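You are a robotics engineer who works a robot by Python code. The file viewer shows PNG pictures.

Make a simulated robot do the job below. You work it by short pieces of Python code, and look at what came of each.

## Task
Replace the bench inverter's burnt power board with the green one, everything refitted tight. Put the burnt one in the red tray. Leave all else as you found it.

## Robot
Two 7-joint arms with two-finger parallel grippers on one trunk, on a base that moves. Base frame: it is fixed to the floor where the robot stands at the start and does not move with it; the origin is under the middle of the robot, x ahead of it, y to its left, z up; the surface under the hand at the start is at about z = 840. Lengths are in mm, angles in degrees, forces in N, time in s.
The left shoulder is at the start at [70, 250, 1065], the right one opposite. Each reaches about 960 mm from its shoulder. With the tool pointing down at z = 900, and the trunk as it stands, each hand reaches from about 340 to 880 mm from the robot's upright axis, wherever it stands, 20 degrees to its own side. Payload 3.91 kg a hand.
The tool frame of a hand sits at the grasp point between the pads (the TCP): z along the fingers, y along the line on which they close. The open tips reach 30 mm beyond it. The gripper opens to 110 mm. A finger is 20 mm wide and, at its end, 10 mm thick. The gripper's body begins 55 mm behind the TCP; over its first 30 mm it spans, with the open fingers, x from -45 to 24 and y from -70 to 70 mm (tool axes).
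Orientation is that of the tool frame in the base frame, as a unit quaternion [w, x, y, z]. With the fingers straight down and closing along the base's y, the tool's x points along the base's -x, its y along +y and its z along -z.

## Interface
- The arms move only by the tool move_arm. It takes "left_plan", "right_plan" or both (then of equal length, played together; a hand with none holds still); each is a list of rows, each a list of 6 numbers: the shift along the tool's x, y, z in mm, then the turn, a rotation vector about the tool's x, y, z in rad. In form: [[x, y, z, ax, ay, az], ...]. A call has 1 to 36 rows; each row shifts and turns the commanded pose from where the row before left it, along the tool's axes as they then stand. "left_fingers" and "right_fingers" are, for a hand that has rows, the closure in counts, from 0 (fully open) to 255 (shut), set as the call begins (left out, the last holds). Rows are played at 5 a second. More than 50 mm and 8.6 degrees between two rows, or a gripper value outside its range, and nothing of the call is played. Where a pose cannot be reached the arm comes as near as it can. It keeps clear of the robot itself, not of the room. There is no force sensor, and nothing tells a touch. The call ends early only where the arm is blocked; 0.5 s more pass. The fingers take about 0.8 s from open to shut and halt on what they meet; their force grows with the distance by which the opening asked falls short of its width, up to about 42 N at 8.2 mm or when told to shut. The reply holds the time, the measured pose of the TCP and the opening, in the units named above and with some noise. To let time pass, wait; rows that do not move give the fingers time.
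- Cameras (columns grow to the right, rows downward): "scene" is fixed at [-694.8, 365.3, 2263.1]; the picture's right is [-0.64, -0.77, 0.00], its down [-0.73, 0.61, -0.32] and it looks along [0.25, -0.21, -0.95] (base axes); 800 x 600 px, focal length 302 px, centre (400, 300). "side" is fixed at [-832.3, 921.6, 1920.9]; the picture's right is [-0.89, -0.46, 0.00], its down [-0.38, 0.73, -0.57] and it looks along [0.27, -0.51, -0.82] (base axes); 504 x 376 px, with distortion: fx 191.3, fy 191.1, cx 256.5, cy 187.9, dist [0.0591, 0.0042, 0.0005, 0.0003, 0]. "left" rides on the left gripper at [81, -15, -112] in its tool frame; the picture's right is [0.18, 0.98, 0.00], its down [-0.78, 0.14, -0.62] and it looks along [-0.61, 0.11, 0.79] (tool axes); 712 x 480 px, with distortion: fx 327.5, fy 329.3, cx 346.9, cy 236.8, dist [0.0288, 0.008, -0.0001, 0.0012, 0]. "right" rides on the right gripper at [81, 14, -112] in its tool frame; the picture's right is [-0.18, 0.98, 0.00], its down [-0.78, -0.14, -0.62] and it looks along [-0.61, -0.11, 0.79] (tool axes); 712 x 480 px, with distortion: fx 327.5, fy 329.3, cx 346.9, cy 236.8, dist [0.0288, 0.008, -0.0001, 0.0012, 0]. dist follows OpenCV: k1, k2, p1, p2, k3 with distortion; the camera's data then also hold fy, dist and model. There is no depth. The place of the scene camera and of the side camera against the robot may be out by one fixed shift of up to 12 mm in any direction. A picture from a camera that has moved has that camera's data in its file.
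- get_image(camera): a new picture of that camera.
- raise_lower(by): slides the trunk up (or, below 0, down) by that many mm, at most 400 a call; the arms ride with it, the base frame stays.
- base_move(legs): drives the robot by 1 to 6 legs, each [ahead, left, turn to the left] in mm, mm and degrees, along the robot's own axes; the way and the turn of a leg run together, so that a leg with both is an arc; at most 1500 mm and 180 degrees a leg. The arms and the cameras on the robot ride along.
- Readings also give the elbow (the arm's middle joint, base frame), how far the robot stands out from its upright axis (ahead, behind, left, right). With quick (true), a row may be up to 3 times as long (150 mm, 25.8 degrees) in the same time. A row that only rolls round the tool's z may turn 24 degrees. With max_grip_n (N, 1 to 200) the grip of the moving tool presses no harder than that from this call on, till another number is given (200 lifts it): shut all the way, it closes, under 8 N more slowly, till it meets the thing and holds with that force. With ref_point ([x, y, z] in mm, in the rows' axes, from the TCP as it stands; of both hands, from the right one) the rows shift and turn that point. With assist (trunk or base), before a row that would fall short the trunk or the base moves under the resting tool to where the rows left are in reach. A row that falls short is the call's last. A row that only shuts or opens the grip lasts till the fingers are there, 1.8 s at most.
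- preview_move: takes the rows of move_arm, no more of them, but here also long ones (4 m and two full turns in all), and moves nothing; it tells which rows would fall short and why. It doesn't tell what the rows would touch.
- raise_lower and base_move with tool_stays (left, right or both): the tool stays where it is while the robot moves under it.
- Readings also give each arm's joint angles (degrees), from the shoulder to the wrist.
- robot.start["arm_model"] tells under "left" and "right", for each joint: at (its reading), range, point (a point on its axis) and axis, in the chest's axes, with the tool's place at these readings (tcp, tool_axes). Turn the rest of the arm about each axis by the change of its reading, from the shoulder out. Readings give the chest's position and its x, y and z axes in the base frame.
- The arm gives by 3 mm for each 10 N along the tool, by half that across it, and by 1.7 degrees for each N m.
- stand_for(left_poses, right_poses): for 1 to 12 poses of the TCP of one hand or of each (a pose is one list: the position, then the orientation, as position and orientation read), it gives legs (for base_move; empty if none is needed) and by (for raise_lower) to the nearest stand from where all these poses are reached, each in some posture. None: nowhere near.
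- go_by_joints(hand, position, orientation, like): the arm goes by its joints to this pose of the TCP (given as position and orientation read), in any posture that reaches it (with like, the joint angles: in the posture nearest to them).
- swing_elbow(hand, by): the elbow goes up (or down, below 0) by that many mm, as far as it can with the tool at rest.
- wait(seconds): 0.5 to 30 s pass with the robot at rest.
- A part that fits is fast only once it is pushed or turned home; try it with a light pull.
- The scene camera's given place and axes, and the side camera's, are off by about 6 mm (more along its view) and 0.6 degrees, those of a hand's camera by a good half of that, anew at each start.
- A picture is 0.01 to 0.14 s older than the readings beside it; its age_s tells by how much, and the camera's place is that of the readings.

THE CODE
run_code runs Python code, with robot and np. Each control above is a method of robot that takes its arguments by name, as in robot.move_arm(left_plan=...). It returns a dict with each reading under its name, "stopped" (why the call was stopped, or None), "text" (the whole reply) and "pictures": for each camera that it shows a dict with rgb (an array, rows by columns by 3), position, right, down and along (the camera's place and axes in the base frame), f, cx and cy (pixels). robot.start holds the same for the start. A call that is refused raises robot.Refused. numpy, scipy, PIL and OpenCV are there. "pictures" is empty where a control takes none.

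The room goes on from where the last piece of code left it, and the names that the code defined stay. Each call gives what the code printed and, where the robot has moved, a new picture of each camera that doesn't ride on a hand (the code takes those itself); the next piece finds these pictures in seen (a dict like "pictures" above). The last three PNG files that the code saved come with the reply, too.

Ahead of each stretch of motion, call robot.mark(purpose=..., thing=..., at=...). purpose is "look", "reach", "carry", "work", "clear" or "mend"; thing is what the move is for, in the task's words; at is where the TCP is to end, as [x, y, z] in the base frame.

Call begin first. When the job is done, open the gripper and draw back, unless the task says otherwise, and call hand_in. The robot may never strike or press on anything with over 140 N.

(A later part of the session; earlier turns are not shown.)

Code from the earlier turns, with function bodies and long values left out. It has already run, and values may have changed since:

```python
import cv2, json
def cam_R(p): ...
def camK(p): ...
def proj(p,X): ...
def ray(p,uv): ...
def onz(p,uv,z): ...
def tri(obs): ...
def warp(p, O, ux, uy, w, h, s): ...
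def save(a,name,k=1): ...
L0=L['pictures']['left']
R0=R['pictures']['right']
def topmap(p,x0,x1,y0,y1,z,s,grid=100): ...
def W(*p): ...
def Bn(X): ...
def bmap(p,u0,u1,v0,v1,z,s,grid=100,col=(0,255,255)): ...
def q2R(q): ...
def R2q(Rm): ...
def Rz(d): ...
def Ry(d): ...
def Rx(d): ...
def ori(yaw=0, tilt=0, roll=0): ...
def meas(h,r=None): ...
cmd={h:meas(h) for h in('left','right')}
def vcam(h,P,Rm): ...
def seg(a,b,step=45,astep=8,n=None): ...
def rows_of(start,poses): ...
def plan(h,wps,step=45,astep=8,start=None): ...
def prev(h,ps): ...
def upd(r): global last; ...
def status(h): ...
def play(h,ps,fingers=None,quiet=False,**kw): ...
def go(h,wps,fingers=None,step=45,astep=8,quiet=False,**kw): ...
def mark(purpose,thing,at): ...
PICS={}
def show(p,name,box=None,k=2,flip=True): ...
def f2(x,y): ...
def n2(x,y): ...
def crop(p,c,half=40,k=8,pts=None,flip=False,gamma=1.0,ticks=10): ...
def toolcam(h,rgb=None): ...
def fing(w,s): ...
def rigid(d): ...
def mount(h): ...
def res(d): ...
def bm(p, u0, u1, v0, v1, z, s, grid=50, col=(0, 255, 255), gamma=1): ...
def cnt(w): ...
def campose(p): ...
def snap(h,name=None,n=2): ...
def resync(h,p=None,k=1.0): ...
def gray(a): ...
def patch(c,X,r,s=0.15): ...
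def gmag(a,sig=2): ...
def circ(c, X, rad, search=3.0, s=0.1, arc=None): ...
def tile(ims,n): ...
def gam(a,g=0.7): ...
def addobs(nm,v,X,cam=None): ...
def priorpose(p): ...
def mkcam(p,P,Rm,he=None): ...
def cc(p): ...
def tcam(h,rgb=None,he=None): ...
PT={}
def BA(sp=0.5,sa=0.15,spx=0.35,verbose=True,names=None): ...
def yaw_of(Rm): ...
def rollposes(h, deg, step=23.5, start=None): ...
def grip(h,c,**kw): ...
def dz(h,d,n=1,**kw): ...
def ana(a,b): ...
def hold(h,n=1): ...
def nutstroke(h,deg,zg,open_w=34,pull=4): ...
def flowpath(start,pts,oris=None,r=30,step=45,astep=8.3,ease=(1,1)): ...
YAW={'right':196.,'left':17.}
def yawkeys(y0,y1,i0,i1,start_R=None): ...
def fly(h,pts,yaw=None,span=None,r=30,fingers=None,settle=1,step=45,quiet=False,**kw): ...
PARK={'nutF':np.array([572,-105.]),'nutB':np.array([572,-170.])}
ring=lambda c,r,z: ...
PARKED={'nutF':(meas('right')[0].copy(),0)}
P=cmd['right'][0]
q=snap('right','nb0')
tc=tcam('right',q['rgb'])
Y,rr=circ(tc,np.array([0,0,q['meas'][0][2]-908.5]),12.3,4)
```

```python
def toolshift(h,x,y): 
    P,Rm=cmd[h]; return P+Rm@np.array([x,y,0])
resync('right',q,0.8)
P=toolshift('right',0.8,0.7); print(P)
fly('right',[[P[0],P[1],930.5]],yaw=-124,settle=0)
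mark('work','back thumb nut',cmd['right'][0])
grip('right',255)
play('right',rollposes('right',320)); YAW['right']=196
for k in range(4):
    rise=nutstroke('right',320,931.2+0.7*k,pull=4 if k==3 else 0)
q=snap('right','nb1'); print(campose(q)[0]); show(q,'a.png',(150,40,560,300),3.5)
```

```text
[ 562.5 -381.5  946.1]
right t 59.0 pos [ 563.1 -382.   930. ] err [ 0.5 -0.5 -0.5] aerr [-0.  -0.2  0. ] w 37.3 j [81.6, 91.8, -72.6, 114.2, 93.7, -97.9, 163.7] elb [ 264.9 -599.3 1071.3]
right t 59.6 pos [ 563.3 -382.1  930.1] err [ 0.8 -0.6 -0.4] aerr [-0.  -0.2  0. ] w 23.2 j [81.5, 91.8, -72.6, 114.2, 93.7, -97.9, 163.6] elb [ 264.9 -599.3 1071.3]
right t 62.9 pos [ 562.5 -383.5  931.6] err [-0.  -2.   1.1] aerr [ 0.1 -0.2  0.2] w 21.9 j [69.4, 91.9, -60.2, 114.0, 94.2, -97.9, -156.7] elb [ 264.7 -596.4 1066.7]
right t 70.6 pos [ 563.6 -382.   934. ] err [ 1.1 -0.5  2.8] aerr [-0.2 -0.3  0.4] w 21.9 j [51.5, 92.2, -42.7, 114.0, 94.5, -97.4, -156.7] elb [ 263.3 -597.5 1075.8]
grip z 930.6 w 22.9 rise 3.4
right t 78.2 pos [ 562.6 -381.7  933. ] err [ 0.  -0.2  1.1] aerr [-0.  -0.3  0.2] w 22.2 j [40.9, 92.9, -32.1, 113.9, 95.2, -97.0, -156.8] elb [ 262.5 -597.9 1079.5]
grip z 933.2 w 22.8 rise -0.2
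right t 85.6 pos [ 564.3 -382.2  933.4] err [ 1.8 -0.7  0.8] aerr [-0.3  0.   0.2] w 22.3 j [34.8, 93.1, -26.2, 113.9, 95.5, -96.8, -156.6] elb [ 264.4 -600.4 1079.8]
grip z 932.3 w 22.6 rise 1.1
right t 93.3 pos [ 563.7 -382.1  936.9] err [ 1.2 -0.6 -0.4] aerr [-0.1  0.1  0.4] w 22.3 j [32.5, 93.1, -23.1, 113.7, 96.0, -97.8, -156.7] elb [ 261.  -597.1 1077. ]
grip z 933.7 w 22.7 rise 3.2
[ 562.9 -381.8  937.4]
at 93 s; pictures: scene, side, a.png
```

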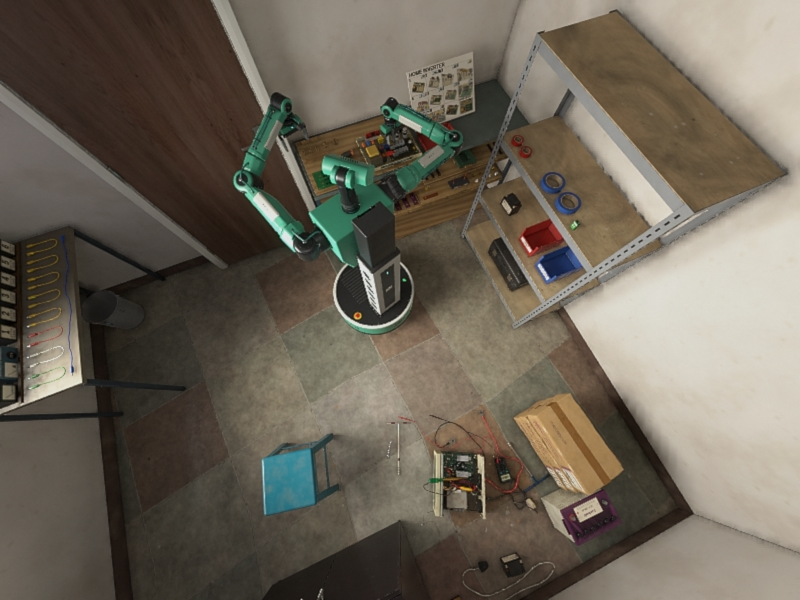

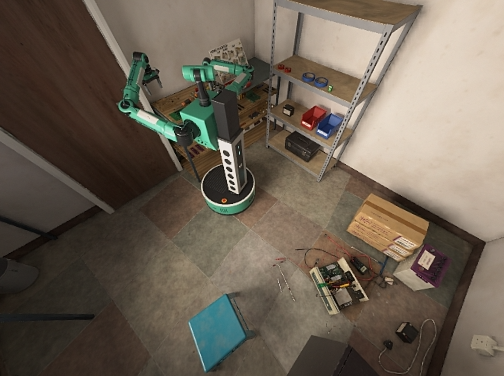

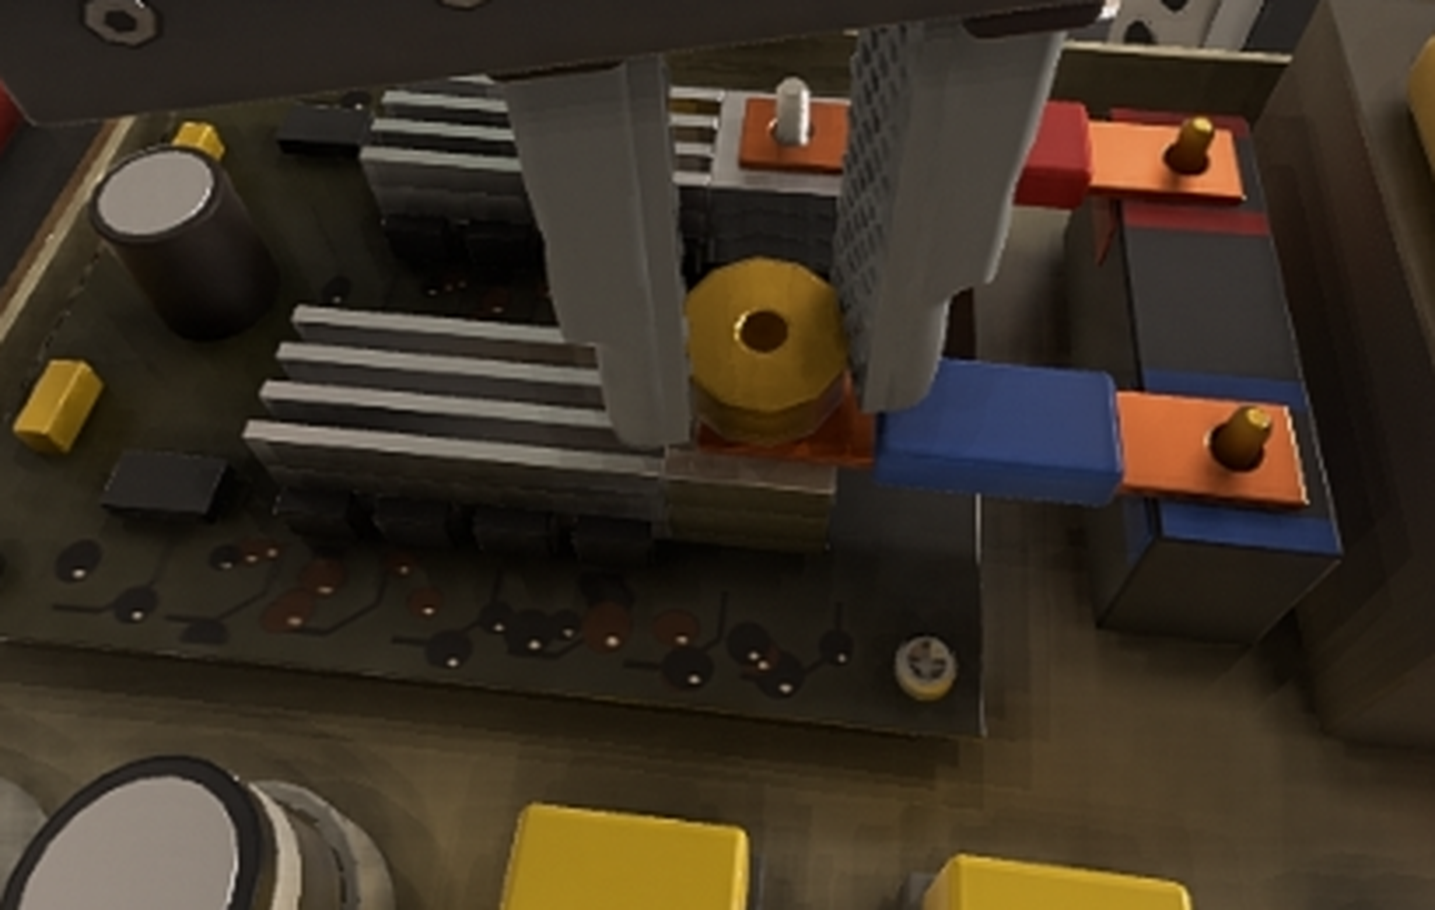

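```python
PARK['nutB']=np.array([572,-160.])
mark('carry','back thumb nut',[*PARK['nutB'],884])
P=cmd['right'][0]
fly('right',[[P[0],P[1],985],[*PARK['nutB'],985],[*PARK['nutB'],883.2]],yaw=0,span=(0.5,2.5),r=22)
q=snap('right','nb_down'); print(campose(q)[0]); show(q,'a.png')
```

```text
right t 99.3 pos [ 572.3 -160.5  884.7] err [ 0.3 -0.5  1.5] aerr [ 0.1 -0.1 -0. ] w 22.3 j [80.6, 64.1, -75.4, 117.9, 89.0, -97.1, 70.3] elb [ 423.8 -498.  1029.8]
[ 572.6 -159.4  885.3]
at 99 s; pictures: scene, side, a.png
```

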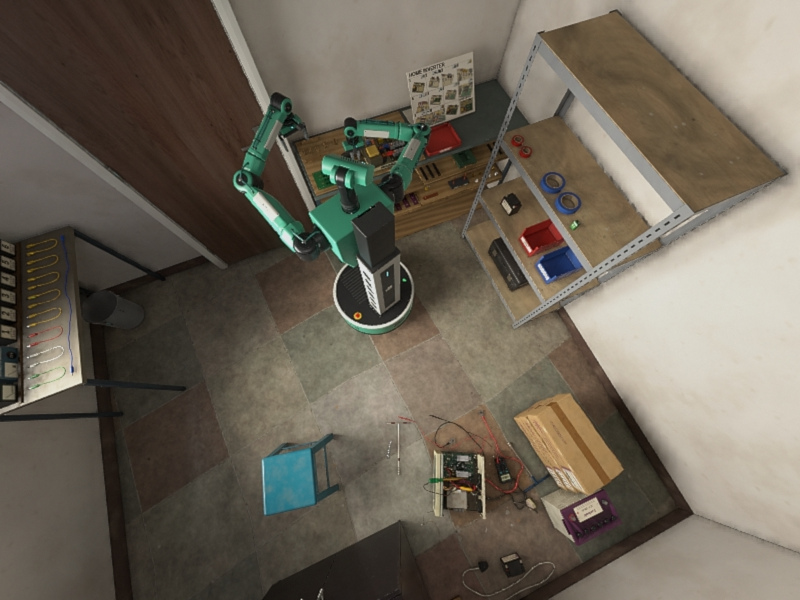

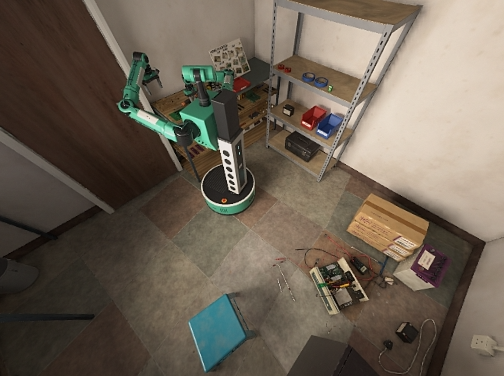

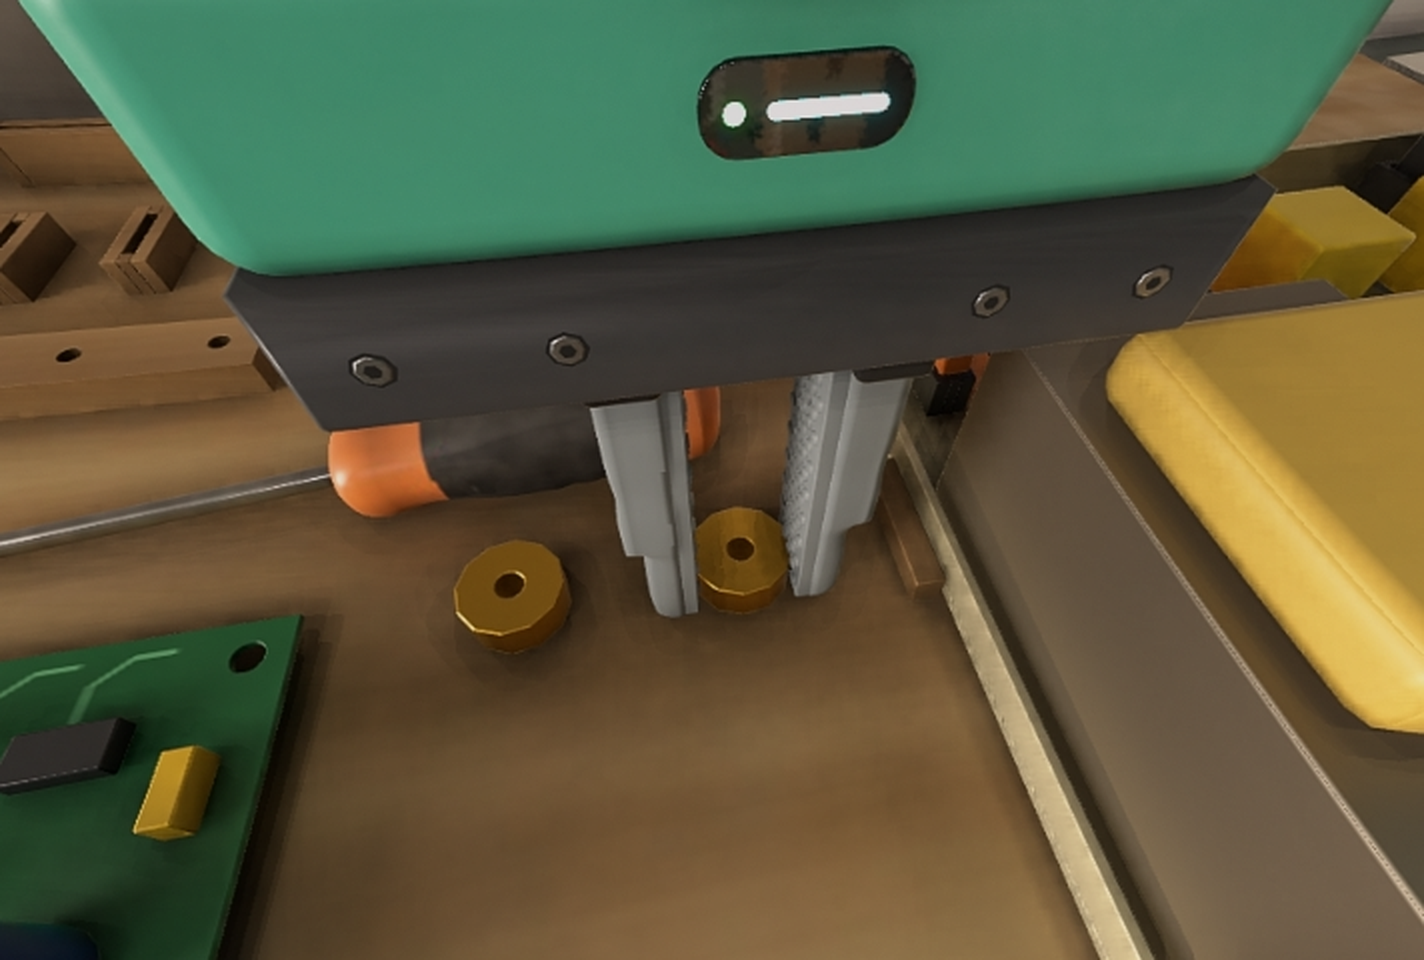

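```python
PT['sFR']=np.array([479,-506,871.])
vs=['nf0','nf1','nf5','nf_up','nb0','nb1','inv1']
vis=[]
for nm in('sFL','sFR','sBL','sBR'):
    for v in vs:
        c=cc(PICS[v]); uv=proj(c,PT[nm])[0]
        if np.isfinite(uv).all() and 0<uv[0]<712 and 0<uv[1]<290:
            a=crop(PICS[v],uv,14,8,[uv],gamma=0.7); cv2.putText(a,nm+' '+v,(40,215),0,0.5,(255,255,0),1); vis.append(a)
save(tile(vis,6),'a.png')
save(tile([bm(cc(PICS[v]),485,585,-400,-295,893,0.15,10,gamma=0.7) for v in('nf_up','nb1','nb0','inv1')],2),'b.png')
```

```text
at 99 s; pictures: a.png, b.png
```

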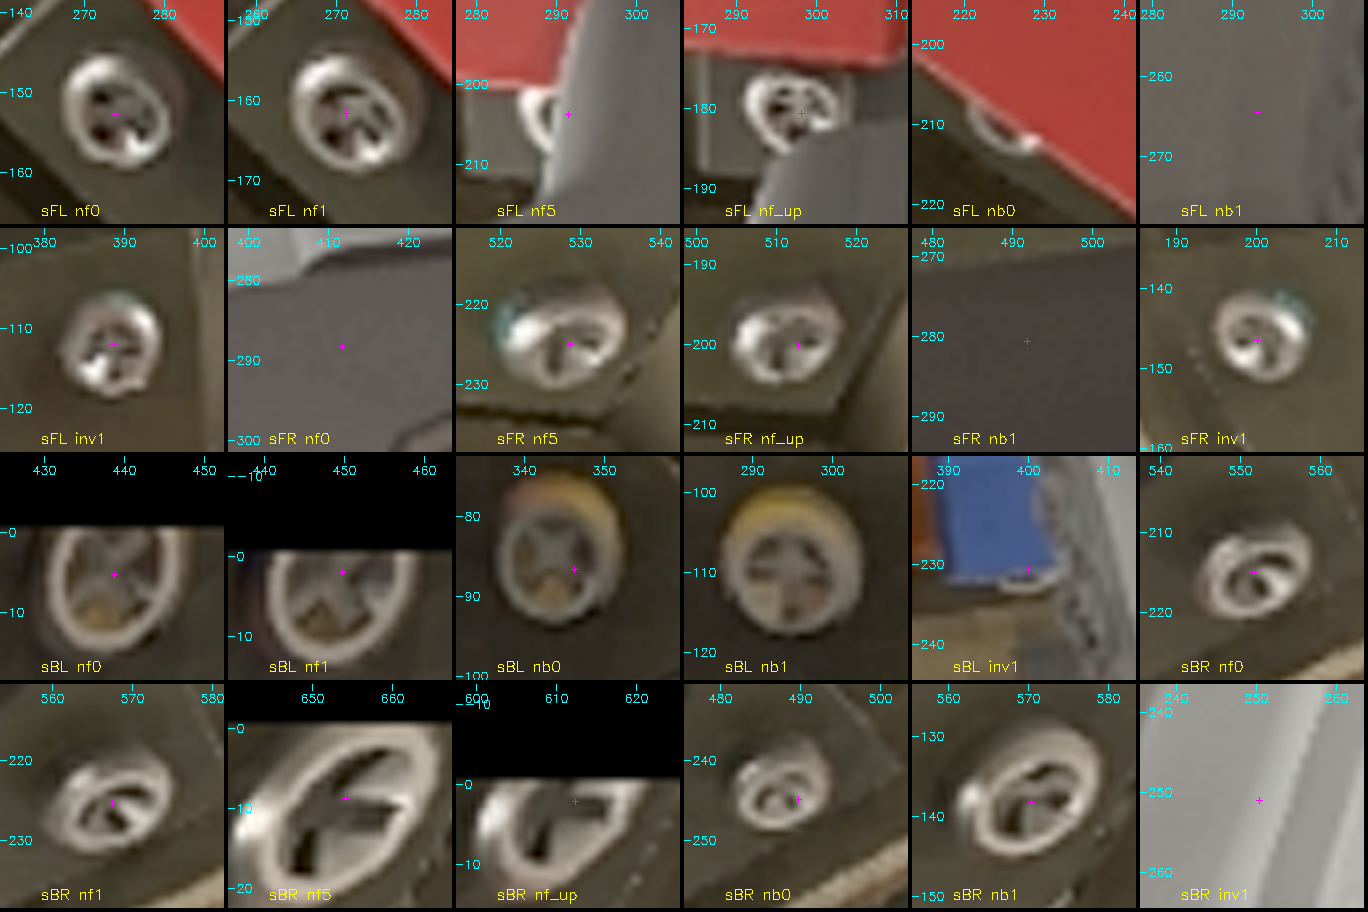

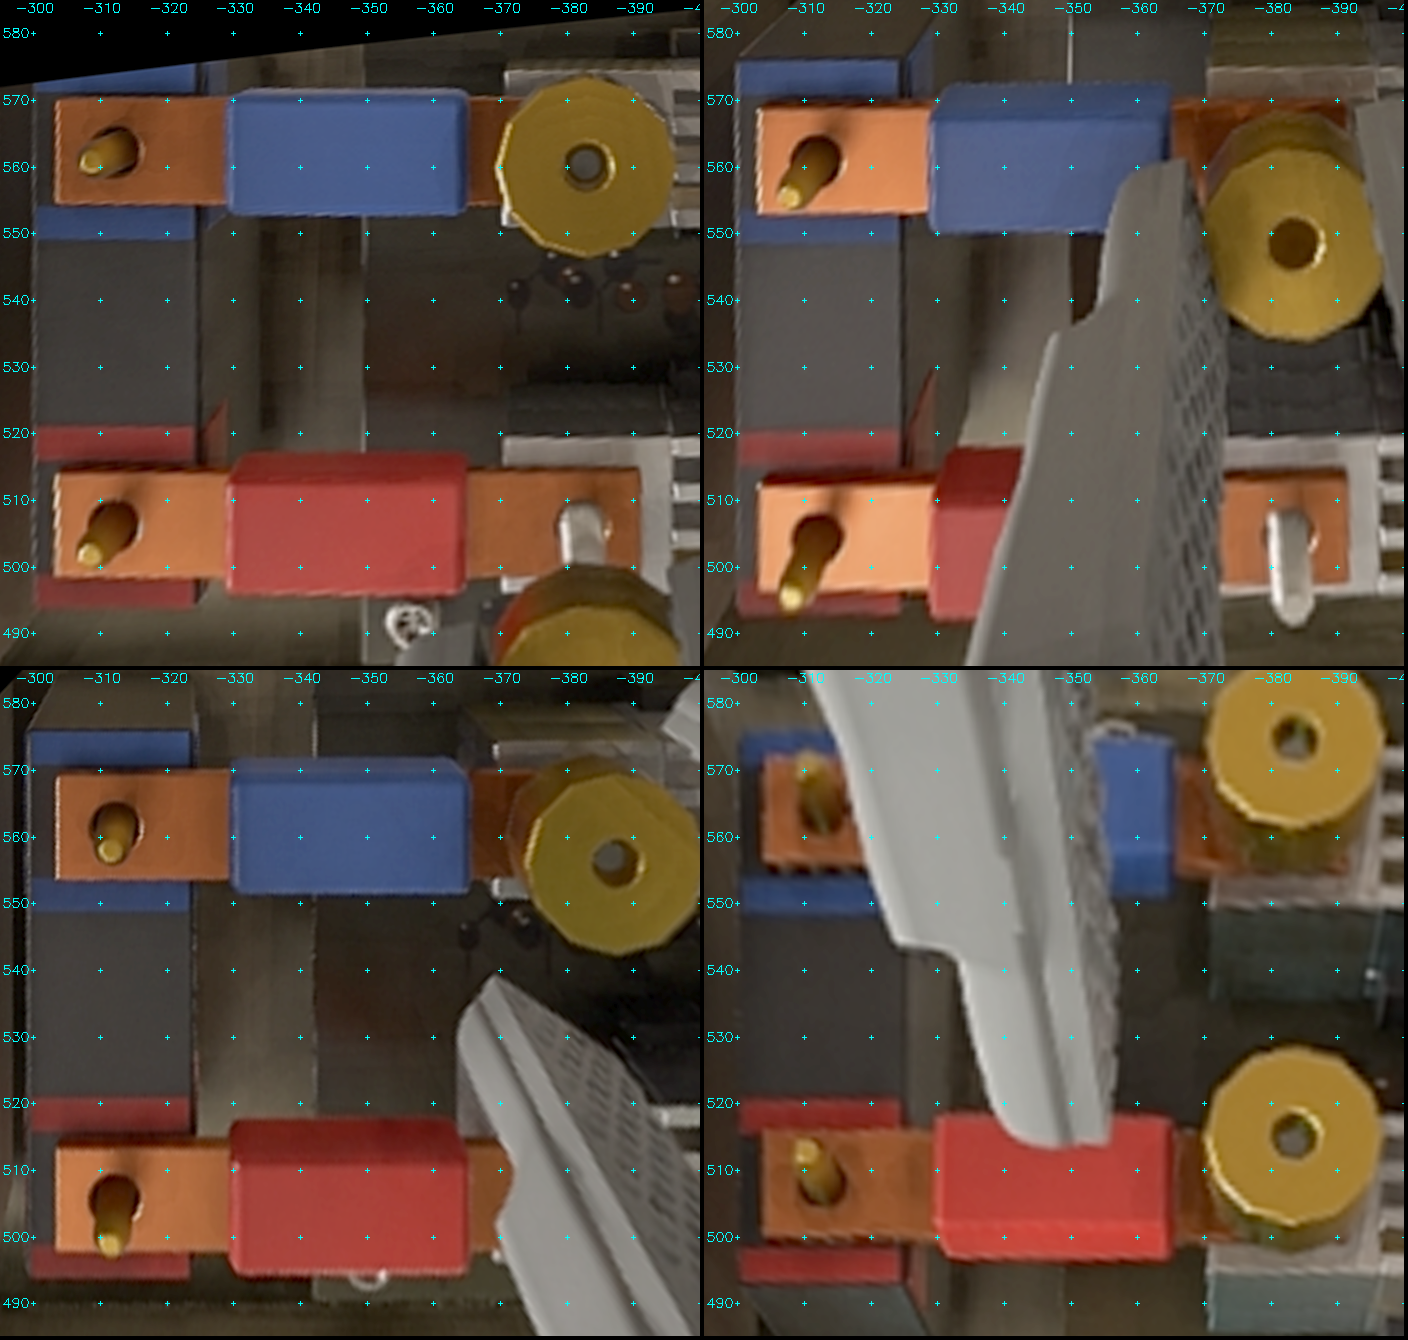

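```python
PARKED['nutB']=(meas('right')[0].copy(),0)
mark('clear','back thumb nut',[*PARK['nutB'],885])
dz('right',1.5,fingers=cnt(34),quiet=True)
LK={'red':np.array([507.1,-347.3]),'blue':np.array([562.6,-347.3])}
mark('reach','blue link',[*LK['blue'],922])
P=cmd['right'][0]
fly('right',[[P[0],P[1],985],[*LK['blue'],985],[*LK['blue'],940]],yaw=90,span=(0.3,2.7))
q=snap('right','lb0'); print(campose(q)[0]); show(q,'a.png')
def tmap(q,z,half=(60,40),s=0.1,grid=10,gamma=0.7,c=(0,0)):
    # map of the tool-frame plane z; picture up = tool -x (away from the camera), left = tool +y
    tc=tcam(q['hand'],q['rgb']); h=int(2*half[0]/s); w=int(2*half[1]/s)
    a=gam(warp(tc,[c[0]-half[0],c[1]+half[1],z],[0,-1,0],[1,0,0],w,h,s),gamma).copy()
    if grid:
      for x in np.arange(np.ceil((c[0]-half[0])/grid)*grid,c[0]+half[0],grid):
        j=int(round((x-c[0]+half[0])/s)); cv2.putText(a,'%g'%x,(2,j+4),0,0.45,(0,255,255),1)
        for y in np.arange(np.ceil((c[1]-half[1])/grid)*grid,c[1]+half[1],grid):
            i=int(round((c[1]+half[1]-y)/s)); cv2.drawMarker(a,(i,j),(0,255,255),0,5,1)
            if j<grid/s: cv2.putText(a,'%g'%y,(i-8,22),0,0.45,(0,255,255),1)
    return a
save(tmap(q,priorpose(q)[0][2]-895.5,(50,40),0.1),'b.png')
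```

```text
right t 103.2 pos [ 562.  -346.9  941.5] err [-0.6  0.4  1.5] aerr [0.  0.  0.2] w 34.3 j [77.7, 88.1, -66.9, 116.0, 94.2, -99.7, -45.0] elb [ 288.4 -592.8 1068. ]
[ 562.9 -348.1  940.9]
at 103 s; pictures: scene, side, a.png, b.png
```

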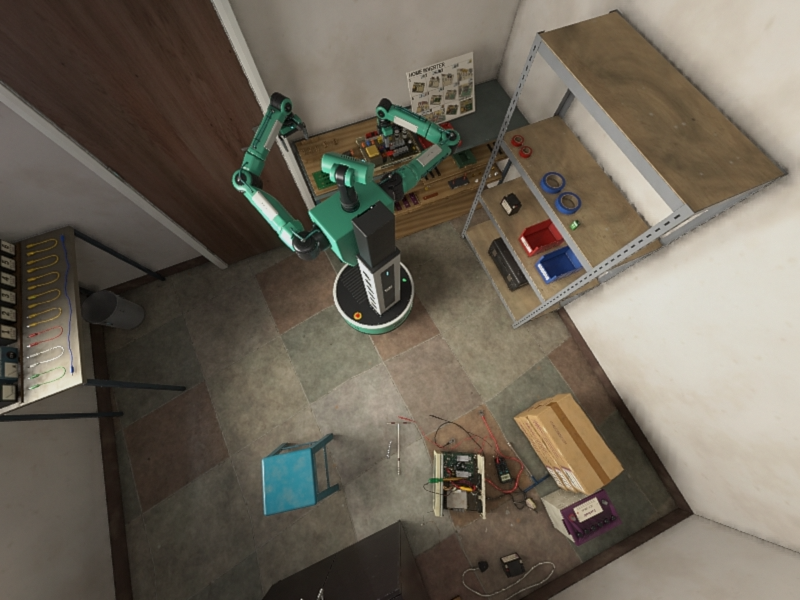

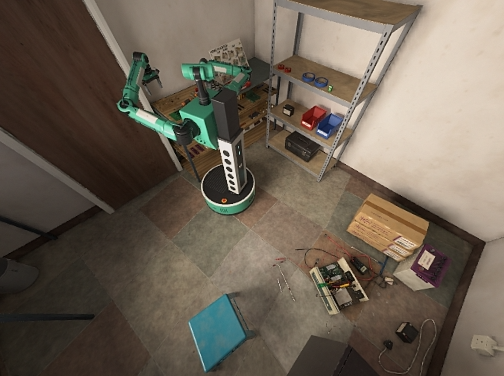

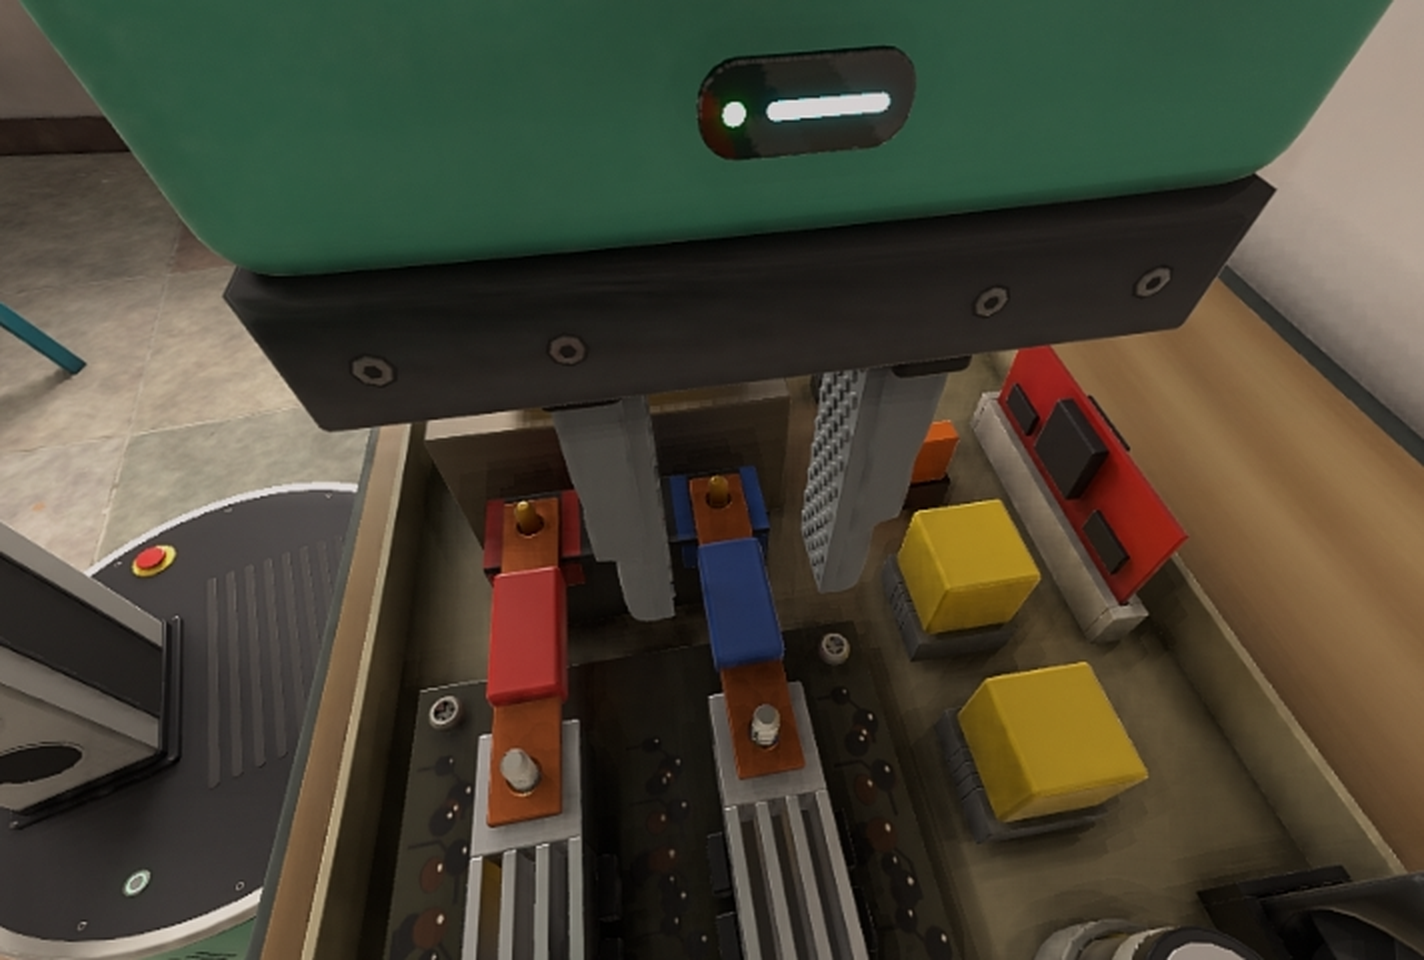

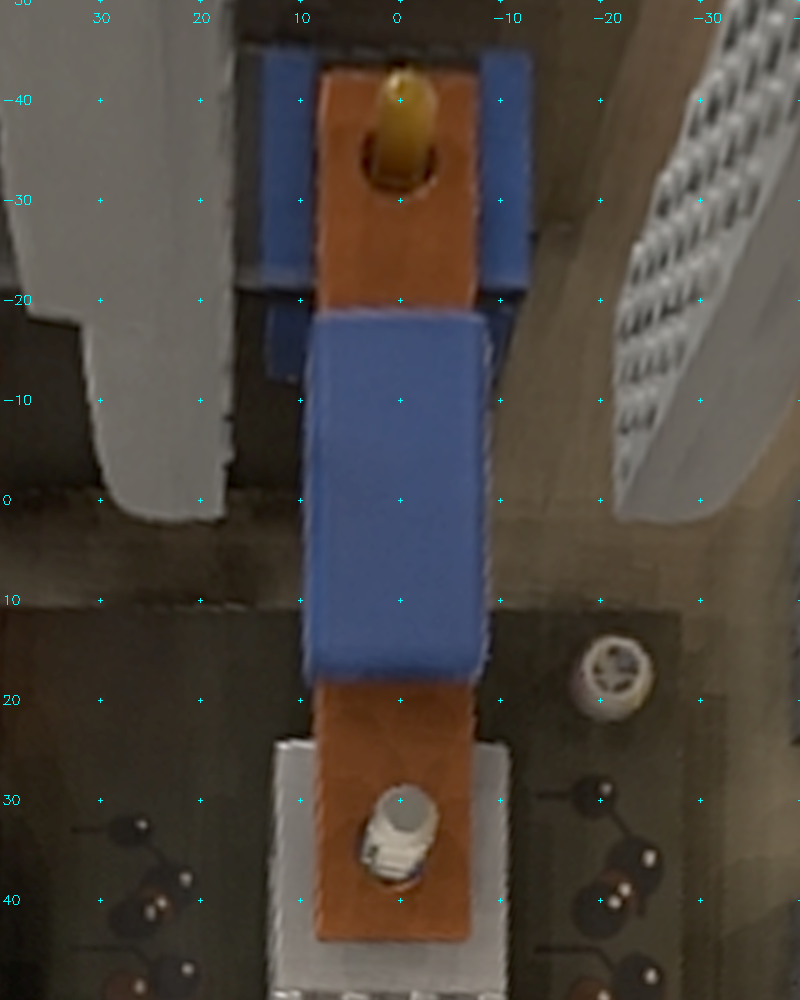

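```python
resync('right',q,0.8)
P=toolshift('right',0.6,0.5); print(P)
fly('right',[[P[0],P[1],922]],yaw=89.8,settle=0,quiet=True)
grip('right',255)
q=snap('right','lb1'); GR={'blue':priorpose(q)}; print(GR['blue'][0])
mark('carry','blue link',[680,-150,880])
fly('right',[[P[0],P[1],942]])
q=snap('right','lb2'); print(campose(q)[0]); show(q,'a.png')
save(np.hstack([tmap(PICS['lb1'],26.5,(50,25),0.1),tmap(q,26.5,(50,25),0.1)]),'b.png')
```

```text
[ 562.  -348.1  940.9]
right t 104.6 pos [ 563.5 -347.6  922.2] err [1.5 0.4 0.2] aerr [ 0. -0. -0.] w 17.0 j [75.8, 88.5, -68.1, 116.4, 93.0, -97.0, -44.7] elb [ 287.4 -591.8 1069.8]
[ 563.  -347.4  922.1]
right t 105.3 pos [ 562.8 -348.4  941.8] err [ 0.9 -0.3 -0.2] aerr [ 0.1 -0.1 -0. ] w 16.8 j [77.2, 88.1, -66.2, 115.9, 94.4, -99.9, -44.6] elb [ 284.6 -589.3 1067.1]
[ 562.7 -348.   940.9]
at 105 s; pictures: scene, side, a.png, b.png
```

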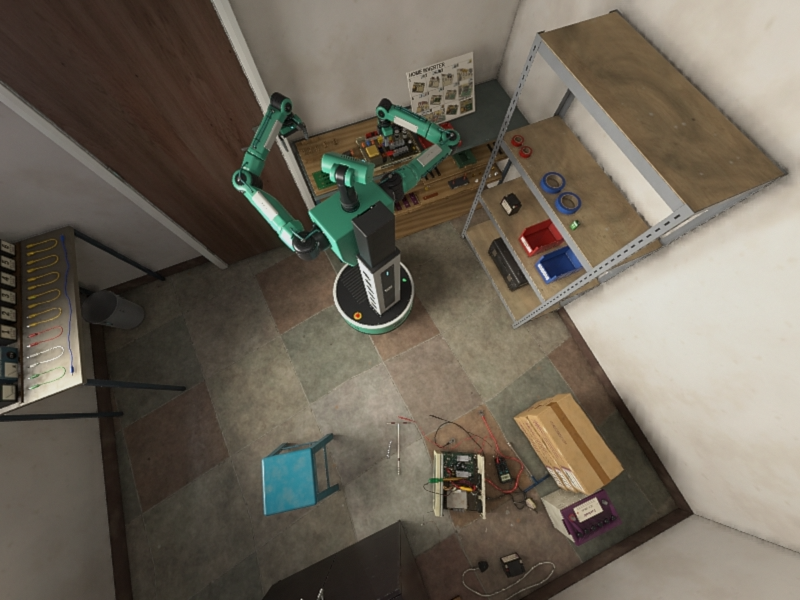

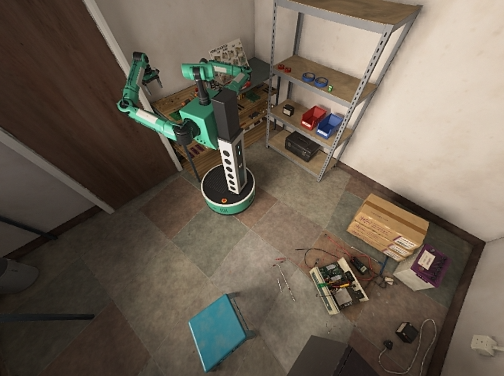

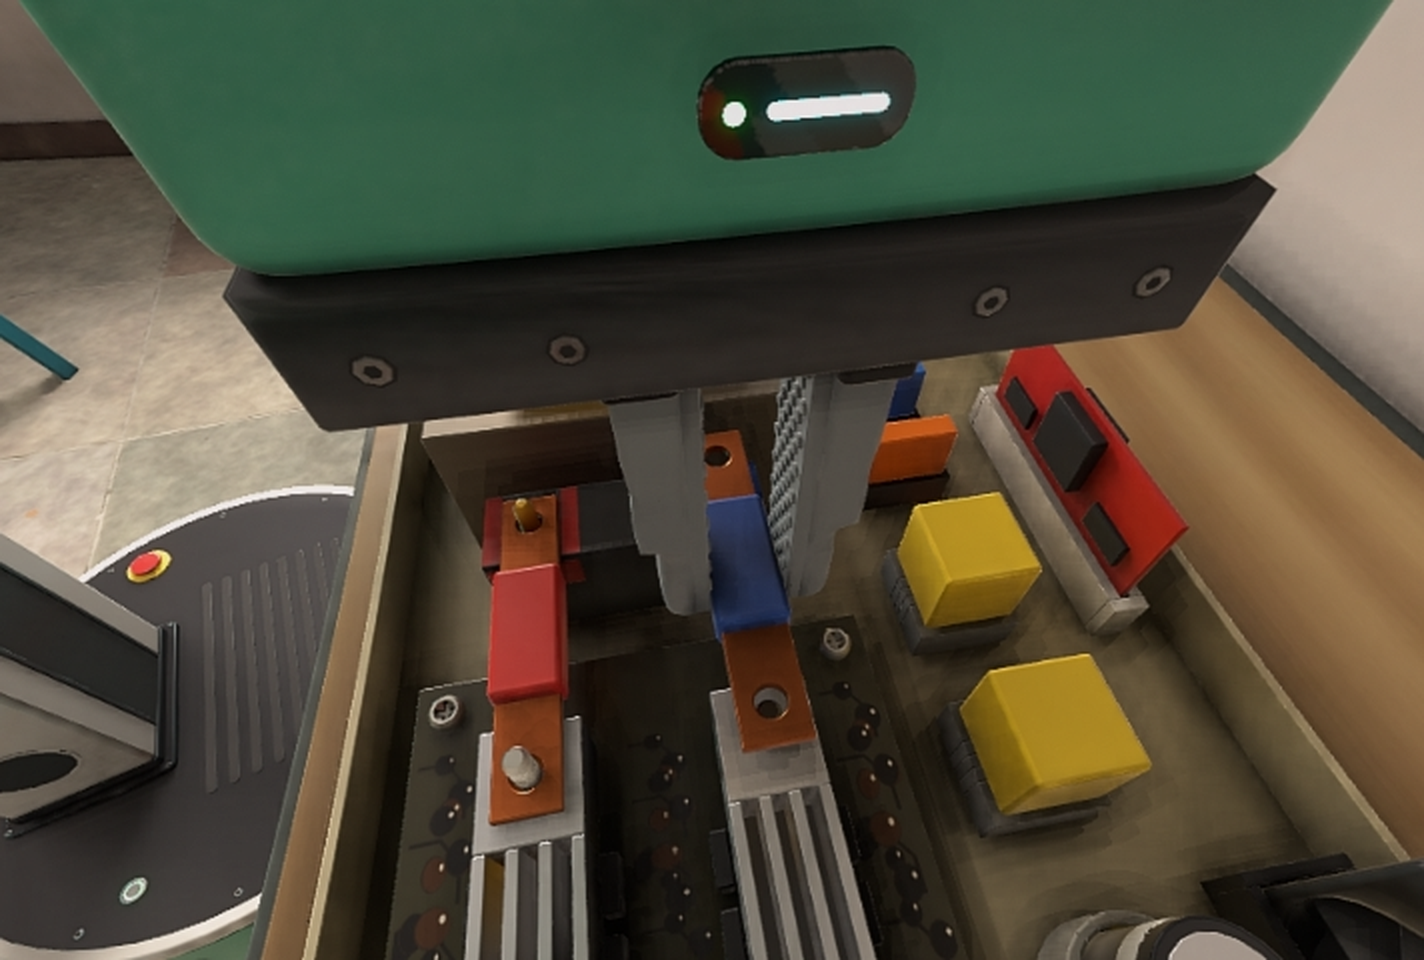

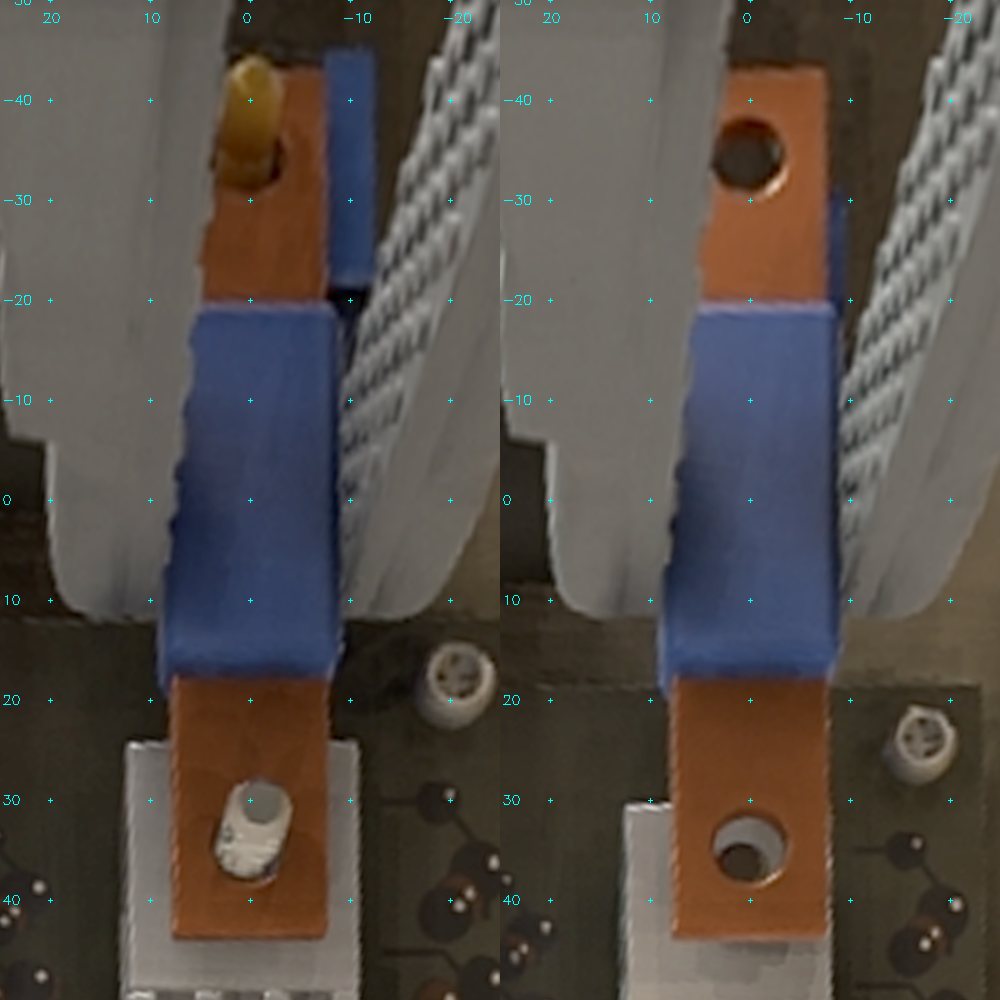

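```python
PARK['blue']=np.array([722,-150.]); PARK['red']=np.array([678,-150.])
mark('carry','blue link',[*PARK['blue'],880])
resync('right',q,0.6)
P=cmd['right'][0]
fly('right',[[P[0],P[1],975],[*PARK['blue'],975],[*PARK['blue'],879.5]],yaw=90,r=30)
q=snap('right','lb3'); print(campose(q)[0]); show(q,'a.png')
```

```text
right t 108.0 pos [ 722.8 -149.4  883.3] err [0.8 0.6 3.8] aerr [ 0.2 -0.3 -0.2] w 16.8 j [80.4, 51.2, -74.2, 88.0, 83.4, -97.7, -37.3] elb [ 479.5 -428.6 1024.1]
[ 722.6 -149.5  883.3]
at 108 s; pictures: scene, side, a.png
```

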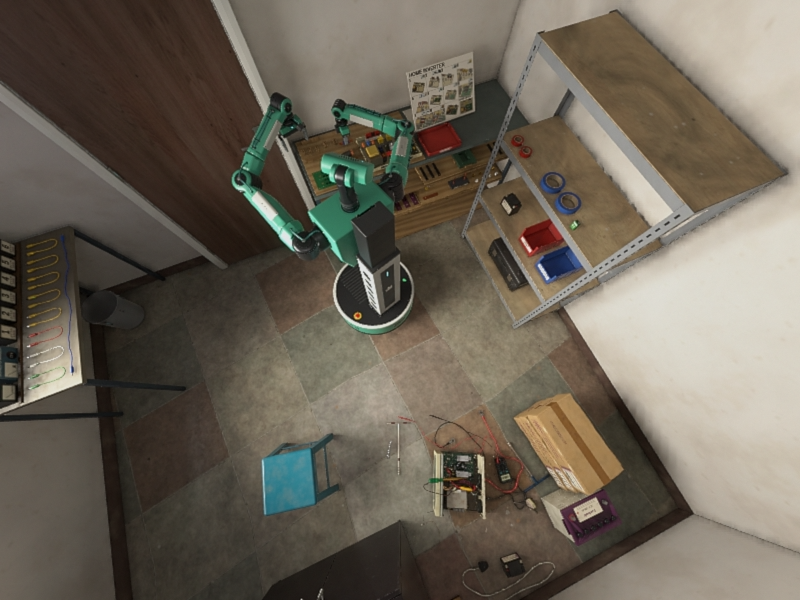

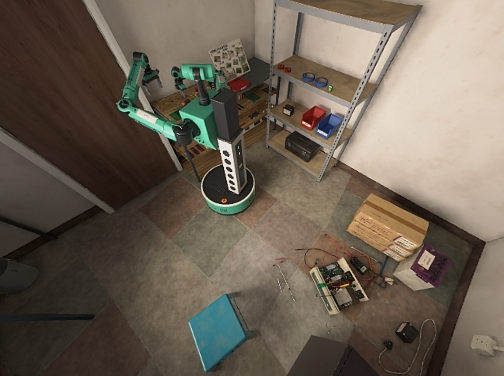

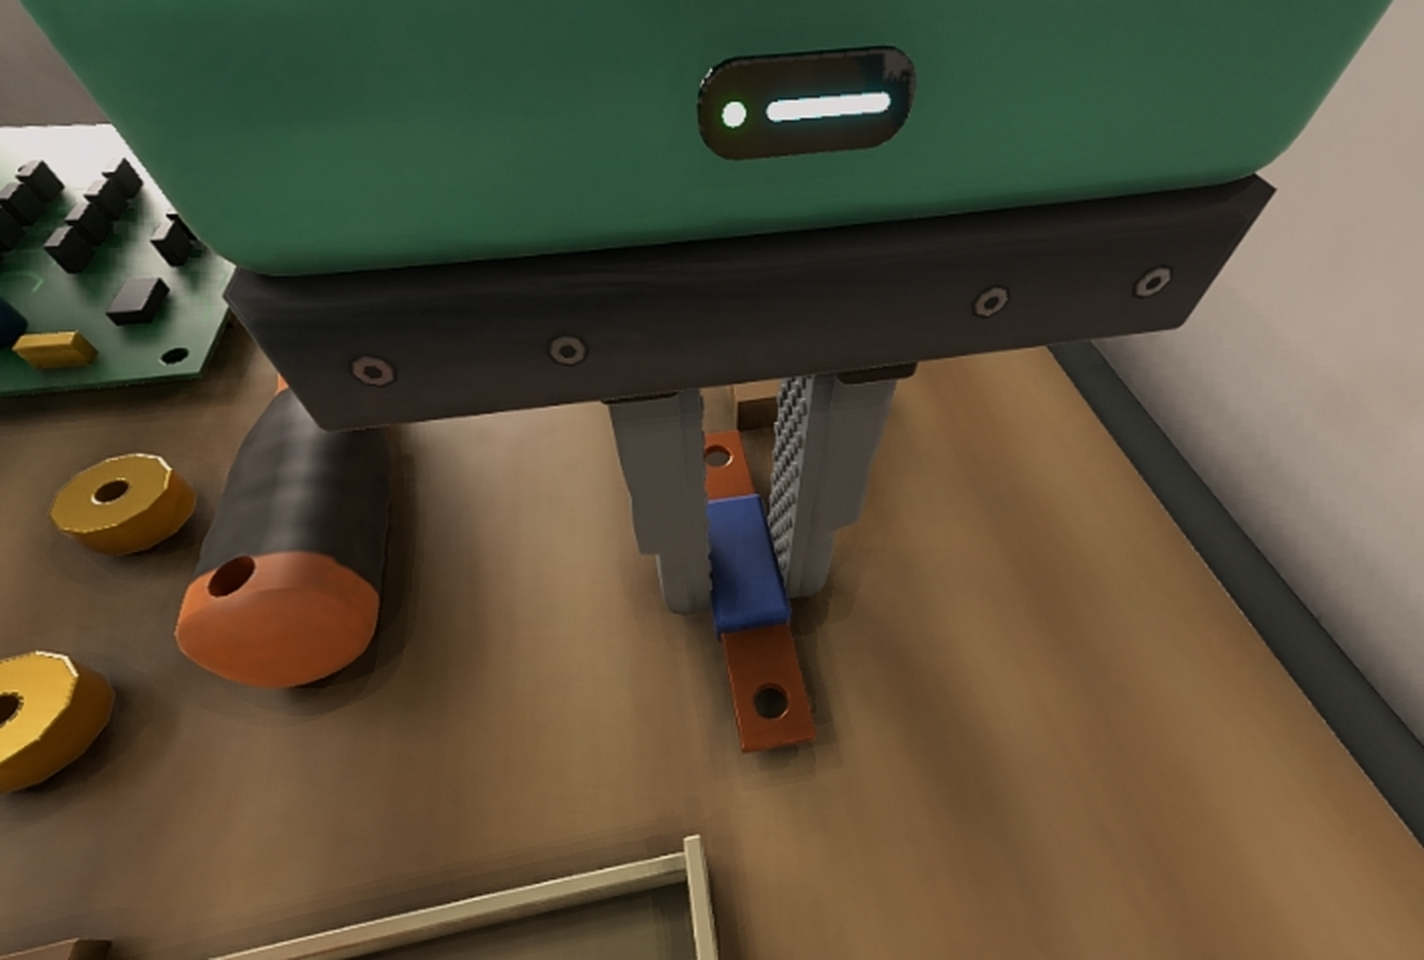

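```python
PARKED['blue']=(meas('right')[0].copy(),90)
mark('clear','blue link',[*PARK['blue'],884])
dz('right',3.5,fingers=cnt(32),quiet=True)
mark('reach','red link',[*LK['red'],922])
P=cmd['right'][0]
fly('right',[[P[0],P[1],975],[*LK['red'],975],[*LK['red'],938]],yaw=90)
q=snap('right','lr0'); print(campose(q)[0]); 
save(tmap(q,priorpose(q)[0][2]-896,(50,40),0.1),'b.png')
```

```text
right t 111.6 pos [ 507.9 -346.4  938. ] err [0.8 0.9 0. ] aerr [-0.   0.  -0.1] w 31.6 j [78.4, 94.8, -67.6, 125.2, 96.9, -98.1, -41.9] elb [ 246.6 -605.6 1074.9]
[ 506.6 -346.8  938.8]
at 112 s; pictures: scene, side, b.png
```

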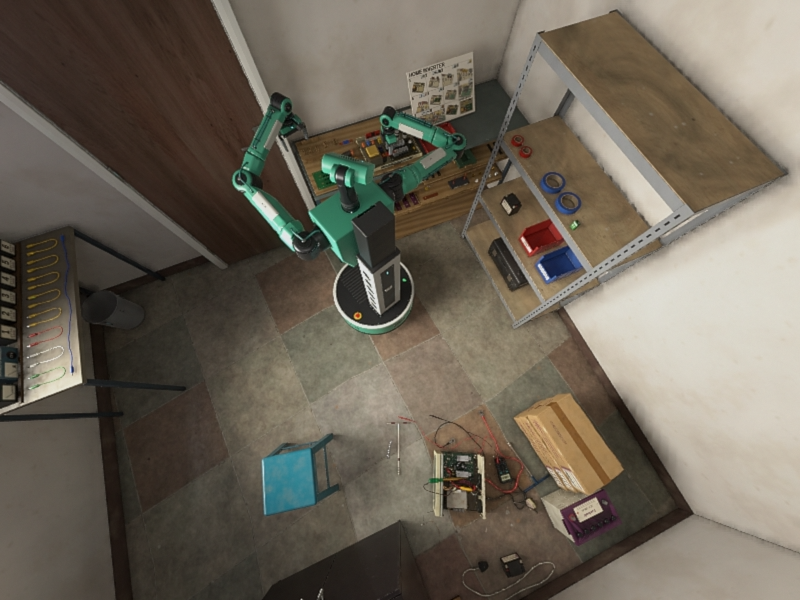

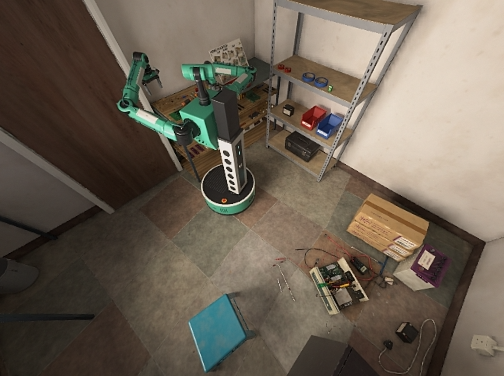

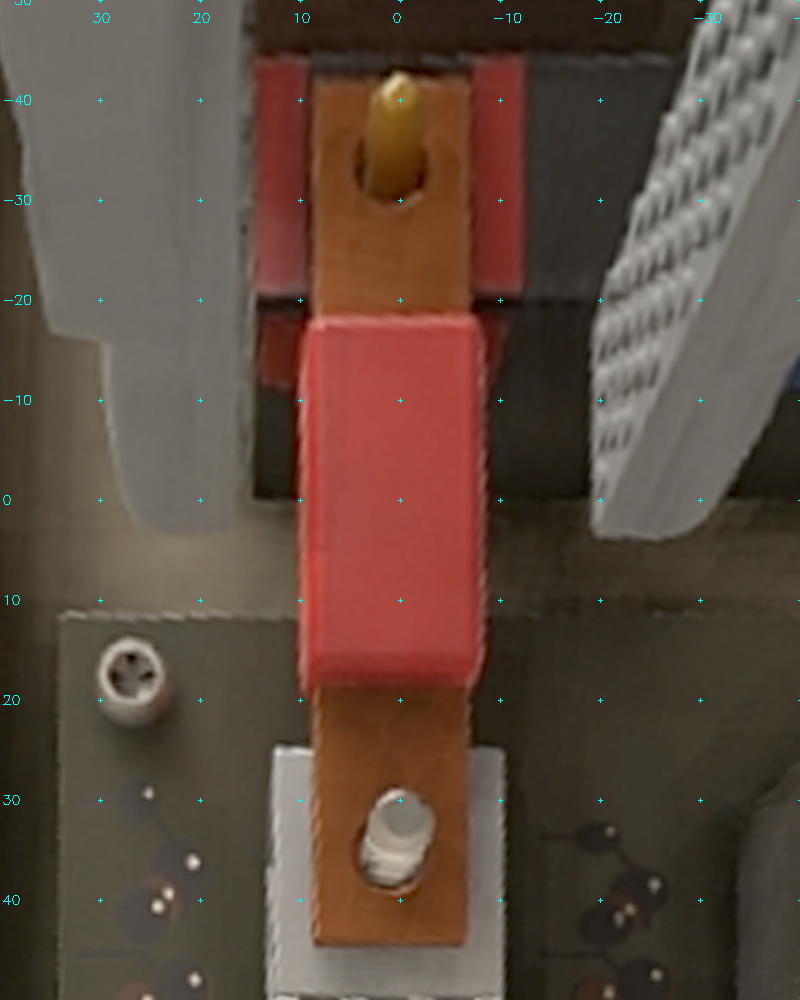

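```python
resync('right',q,0.8)
P=toolshift('right',1.1,0.95); print(P)
fly('right',[[P[0],P[1],922]],yaw=89.9,settle=0,quiet=True)
grip('right',255)
q=snap('right','lr1'); GR['red']=priorpose(q); print(GR['red'][0])
mark('carry','red link',[*PARK['red'],883])
fly('right',[[P[0],P[1],975],[*PARK['red'],975],[*PARK['red'],881.5]],yaw=90,span=(1,2),r=25)
q=snap('right','lr3'); print(campose(q)[0]); show(q,'a.png')
save(np.hstack([tmap(PICS['lr1'],26.5,(50,25),0.1),tmap(q,26.5,(50,25),0.1)]),'b.png')
```

```text
[ 506.3 -347.8  938.3]
right t 113.1 pos [ 506.5 -347.8  922.6] err [0.3 0.  0.6] aerr [-0.  0.  0.] w 16.9 j [76.7, 95.5, -68.9, 125.6, 95.5, -95.6, -42.2] elb [ 239.9 -603.2 1075.5]
[ 506.5 -348.6  922.8]
right t 115.9 pos [ 678.2 -150.6  884.1] err [ 0.2 -0.6  2.6] aerr [ 0.  -0.2 -0.1] w 16.9 j [79.8, 55.1, -73.9, 97.5, 84.9, -98.3, -31.7] elb [ 463.7 -448.9 1025.4]
[ 677.2 -149.8  885.1]
at 116 s; pictures: scene, side, a.png, b.png
```

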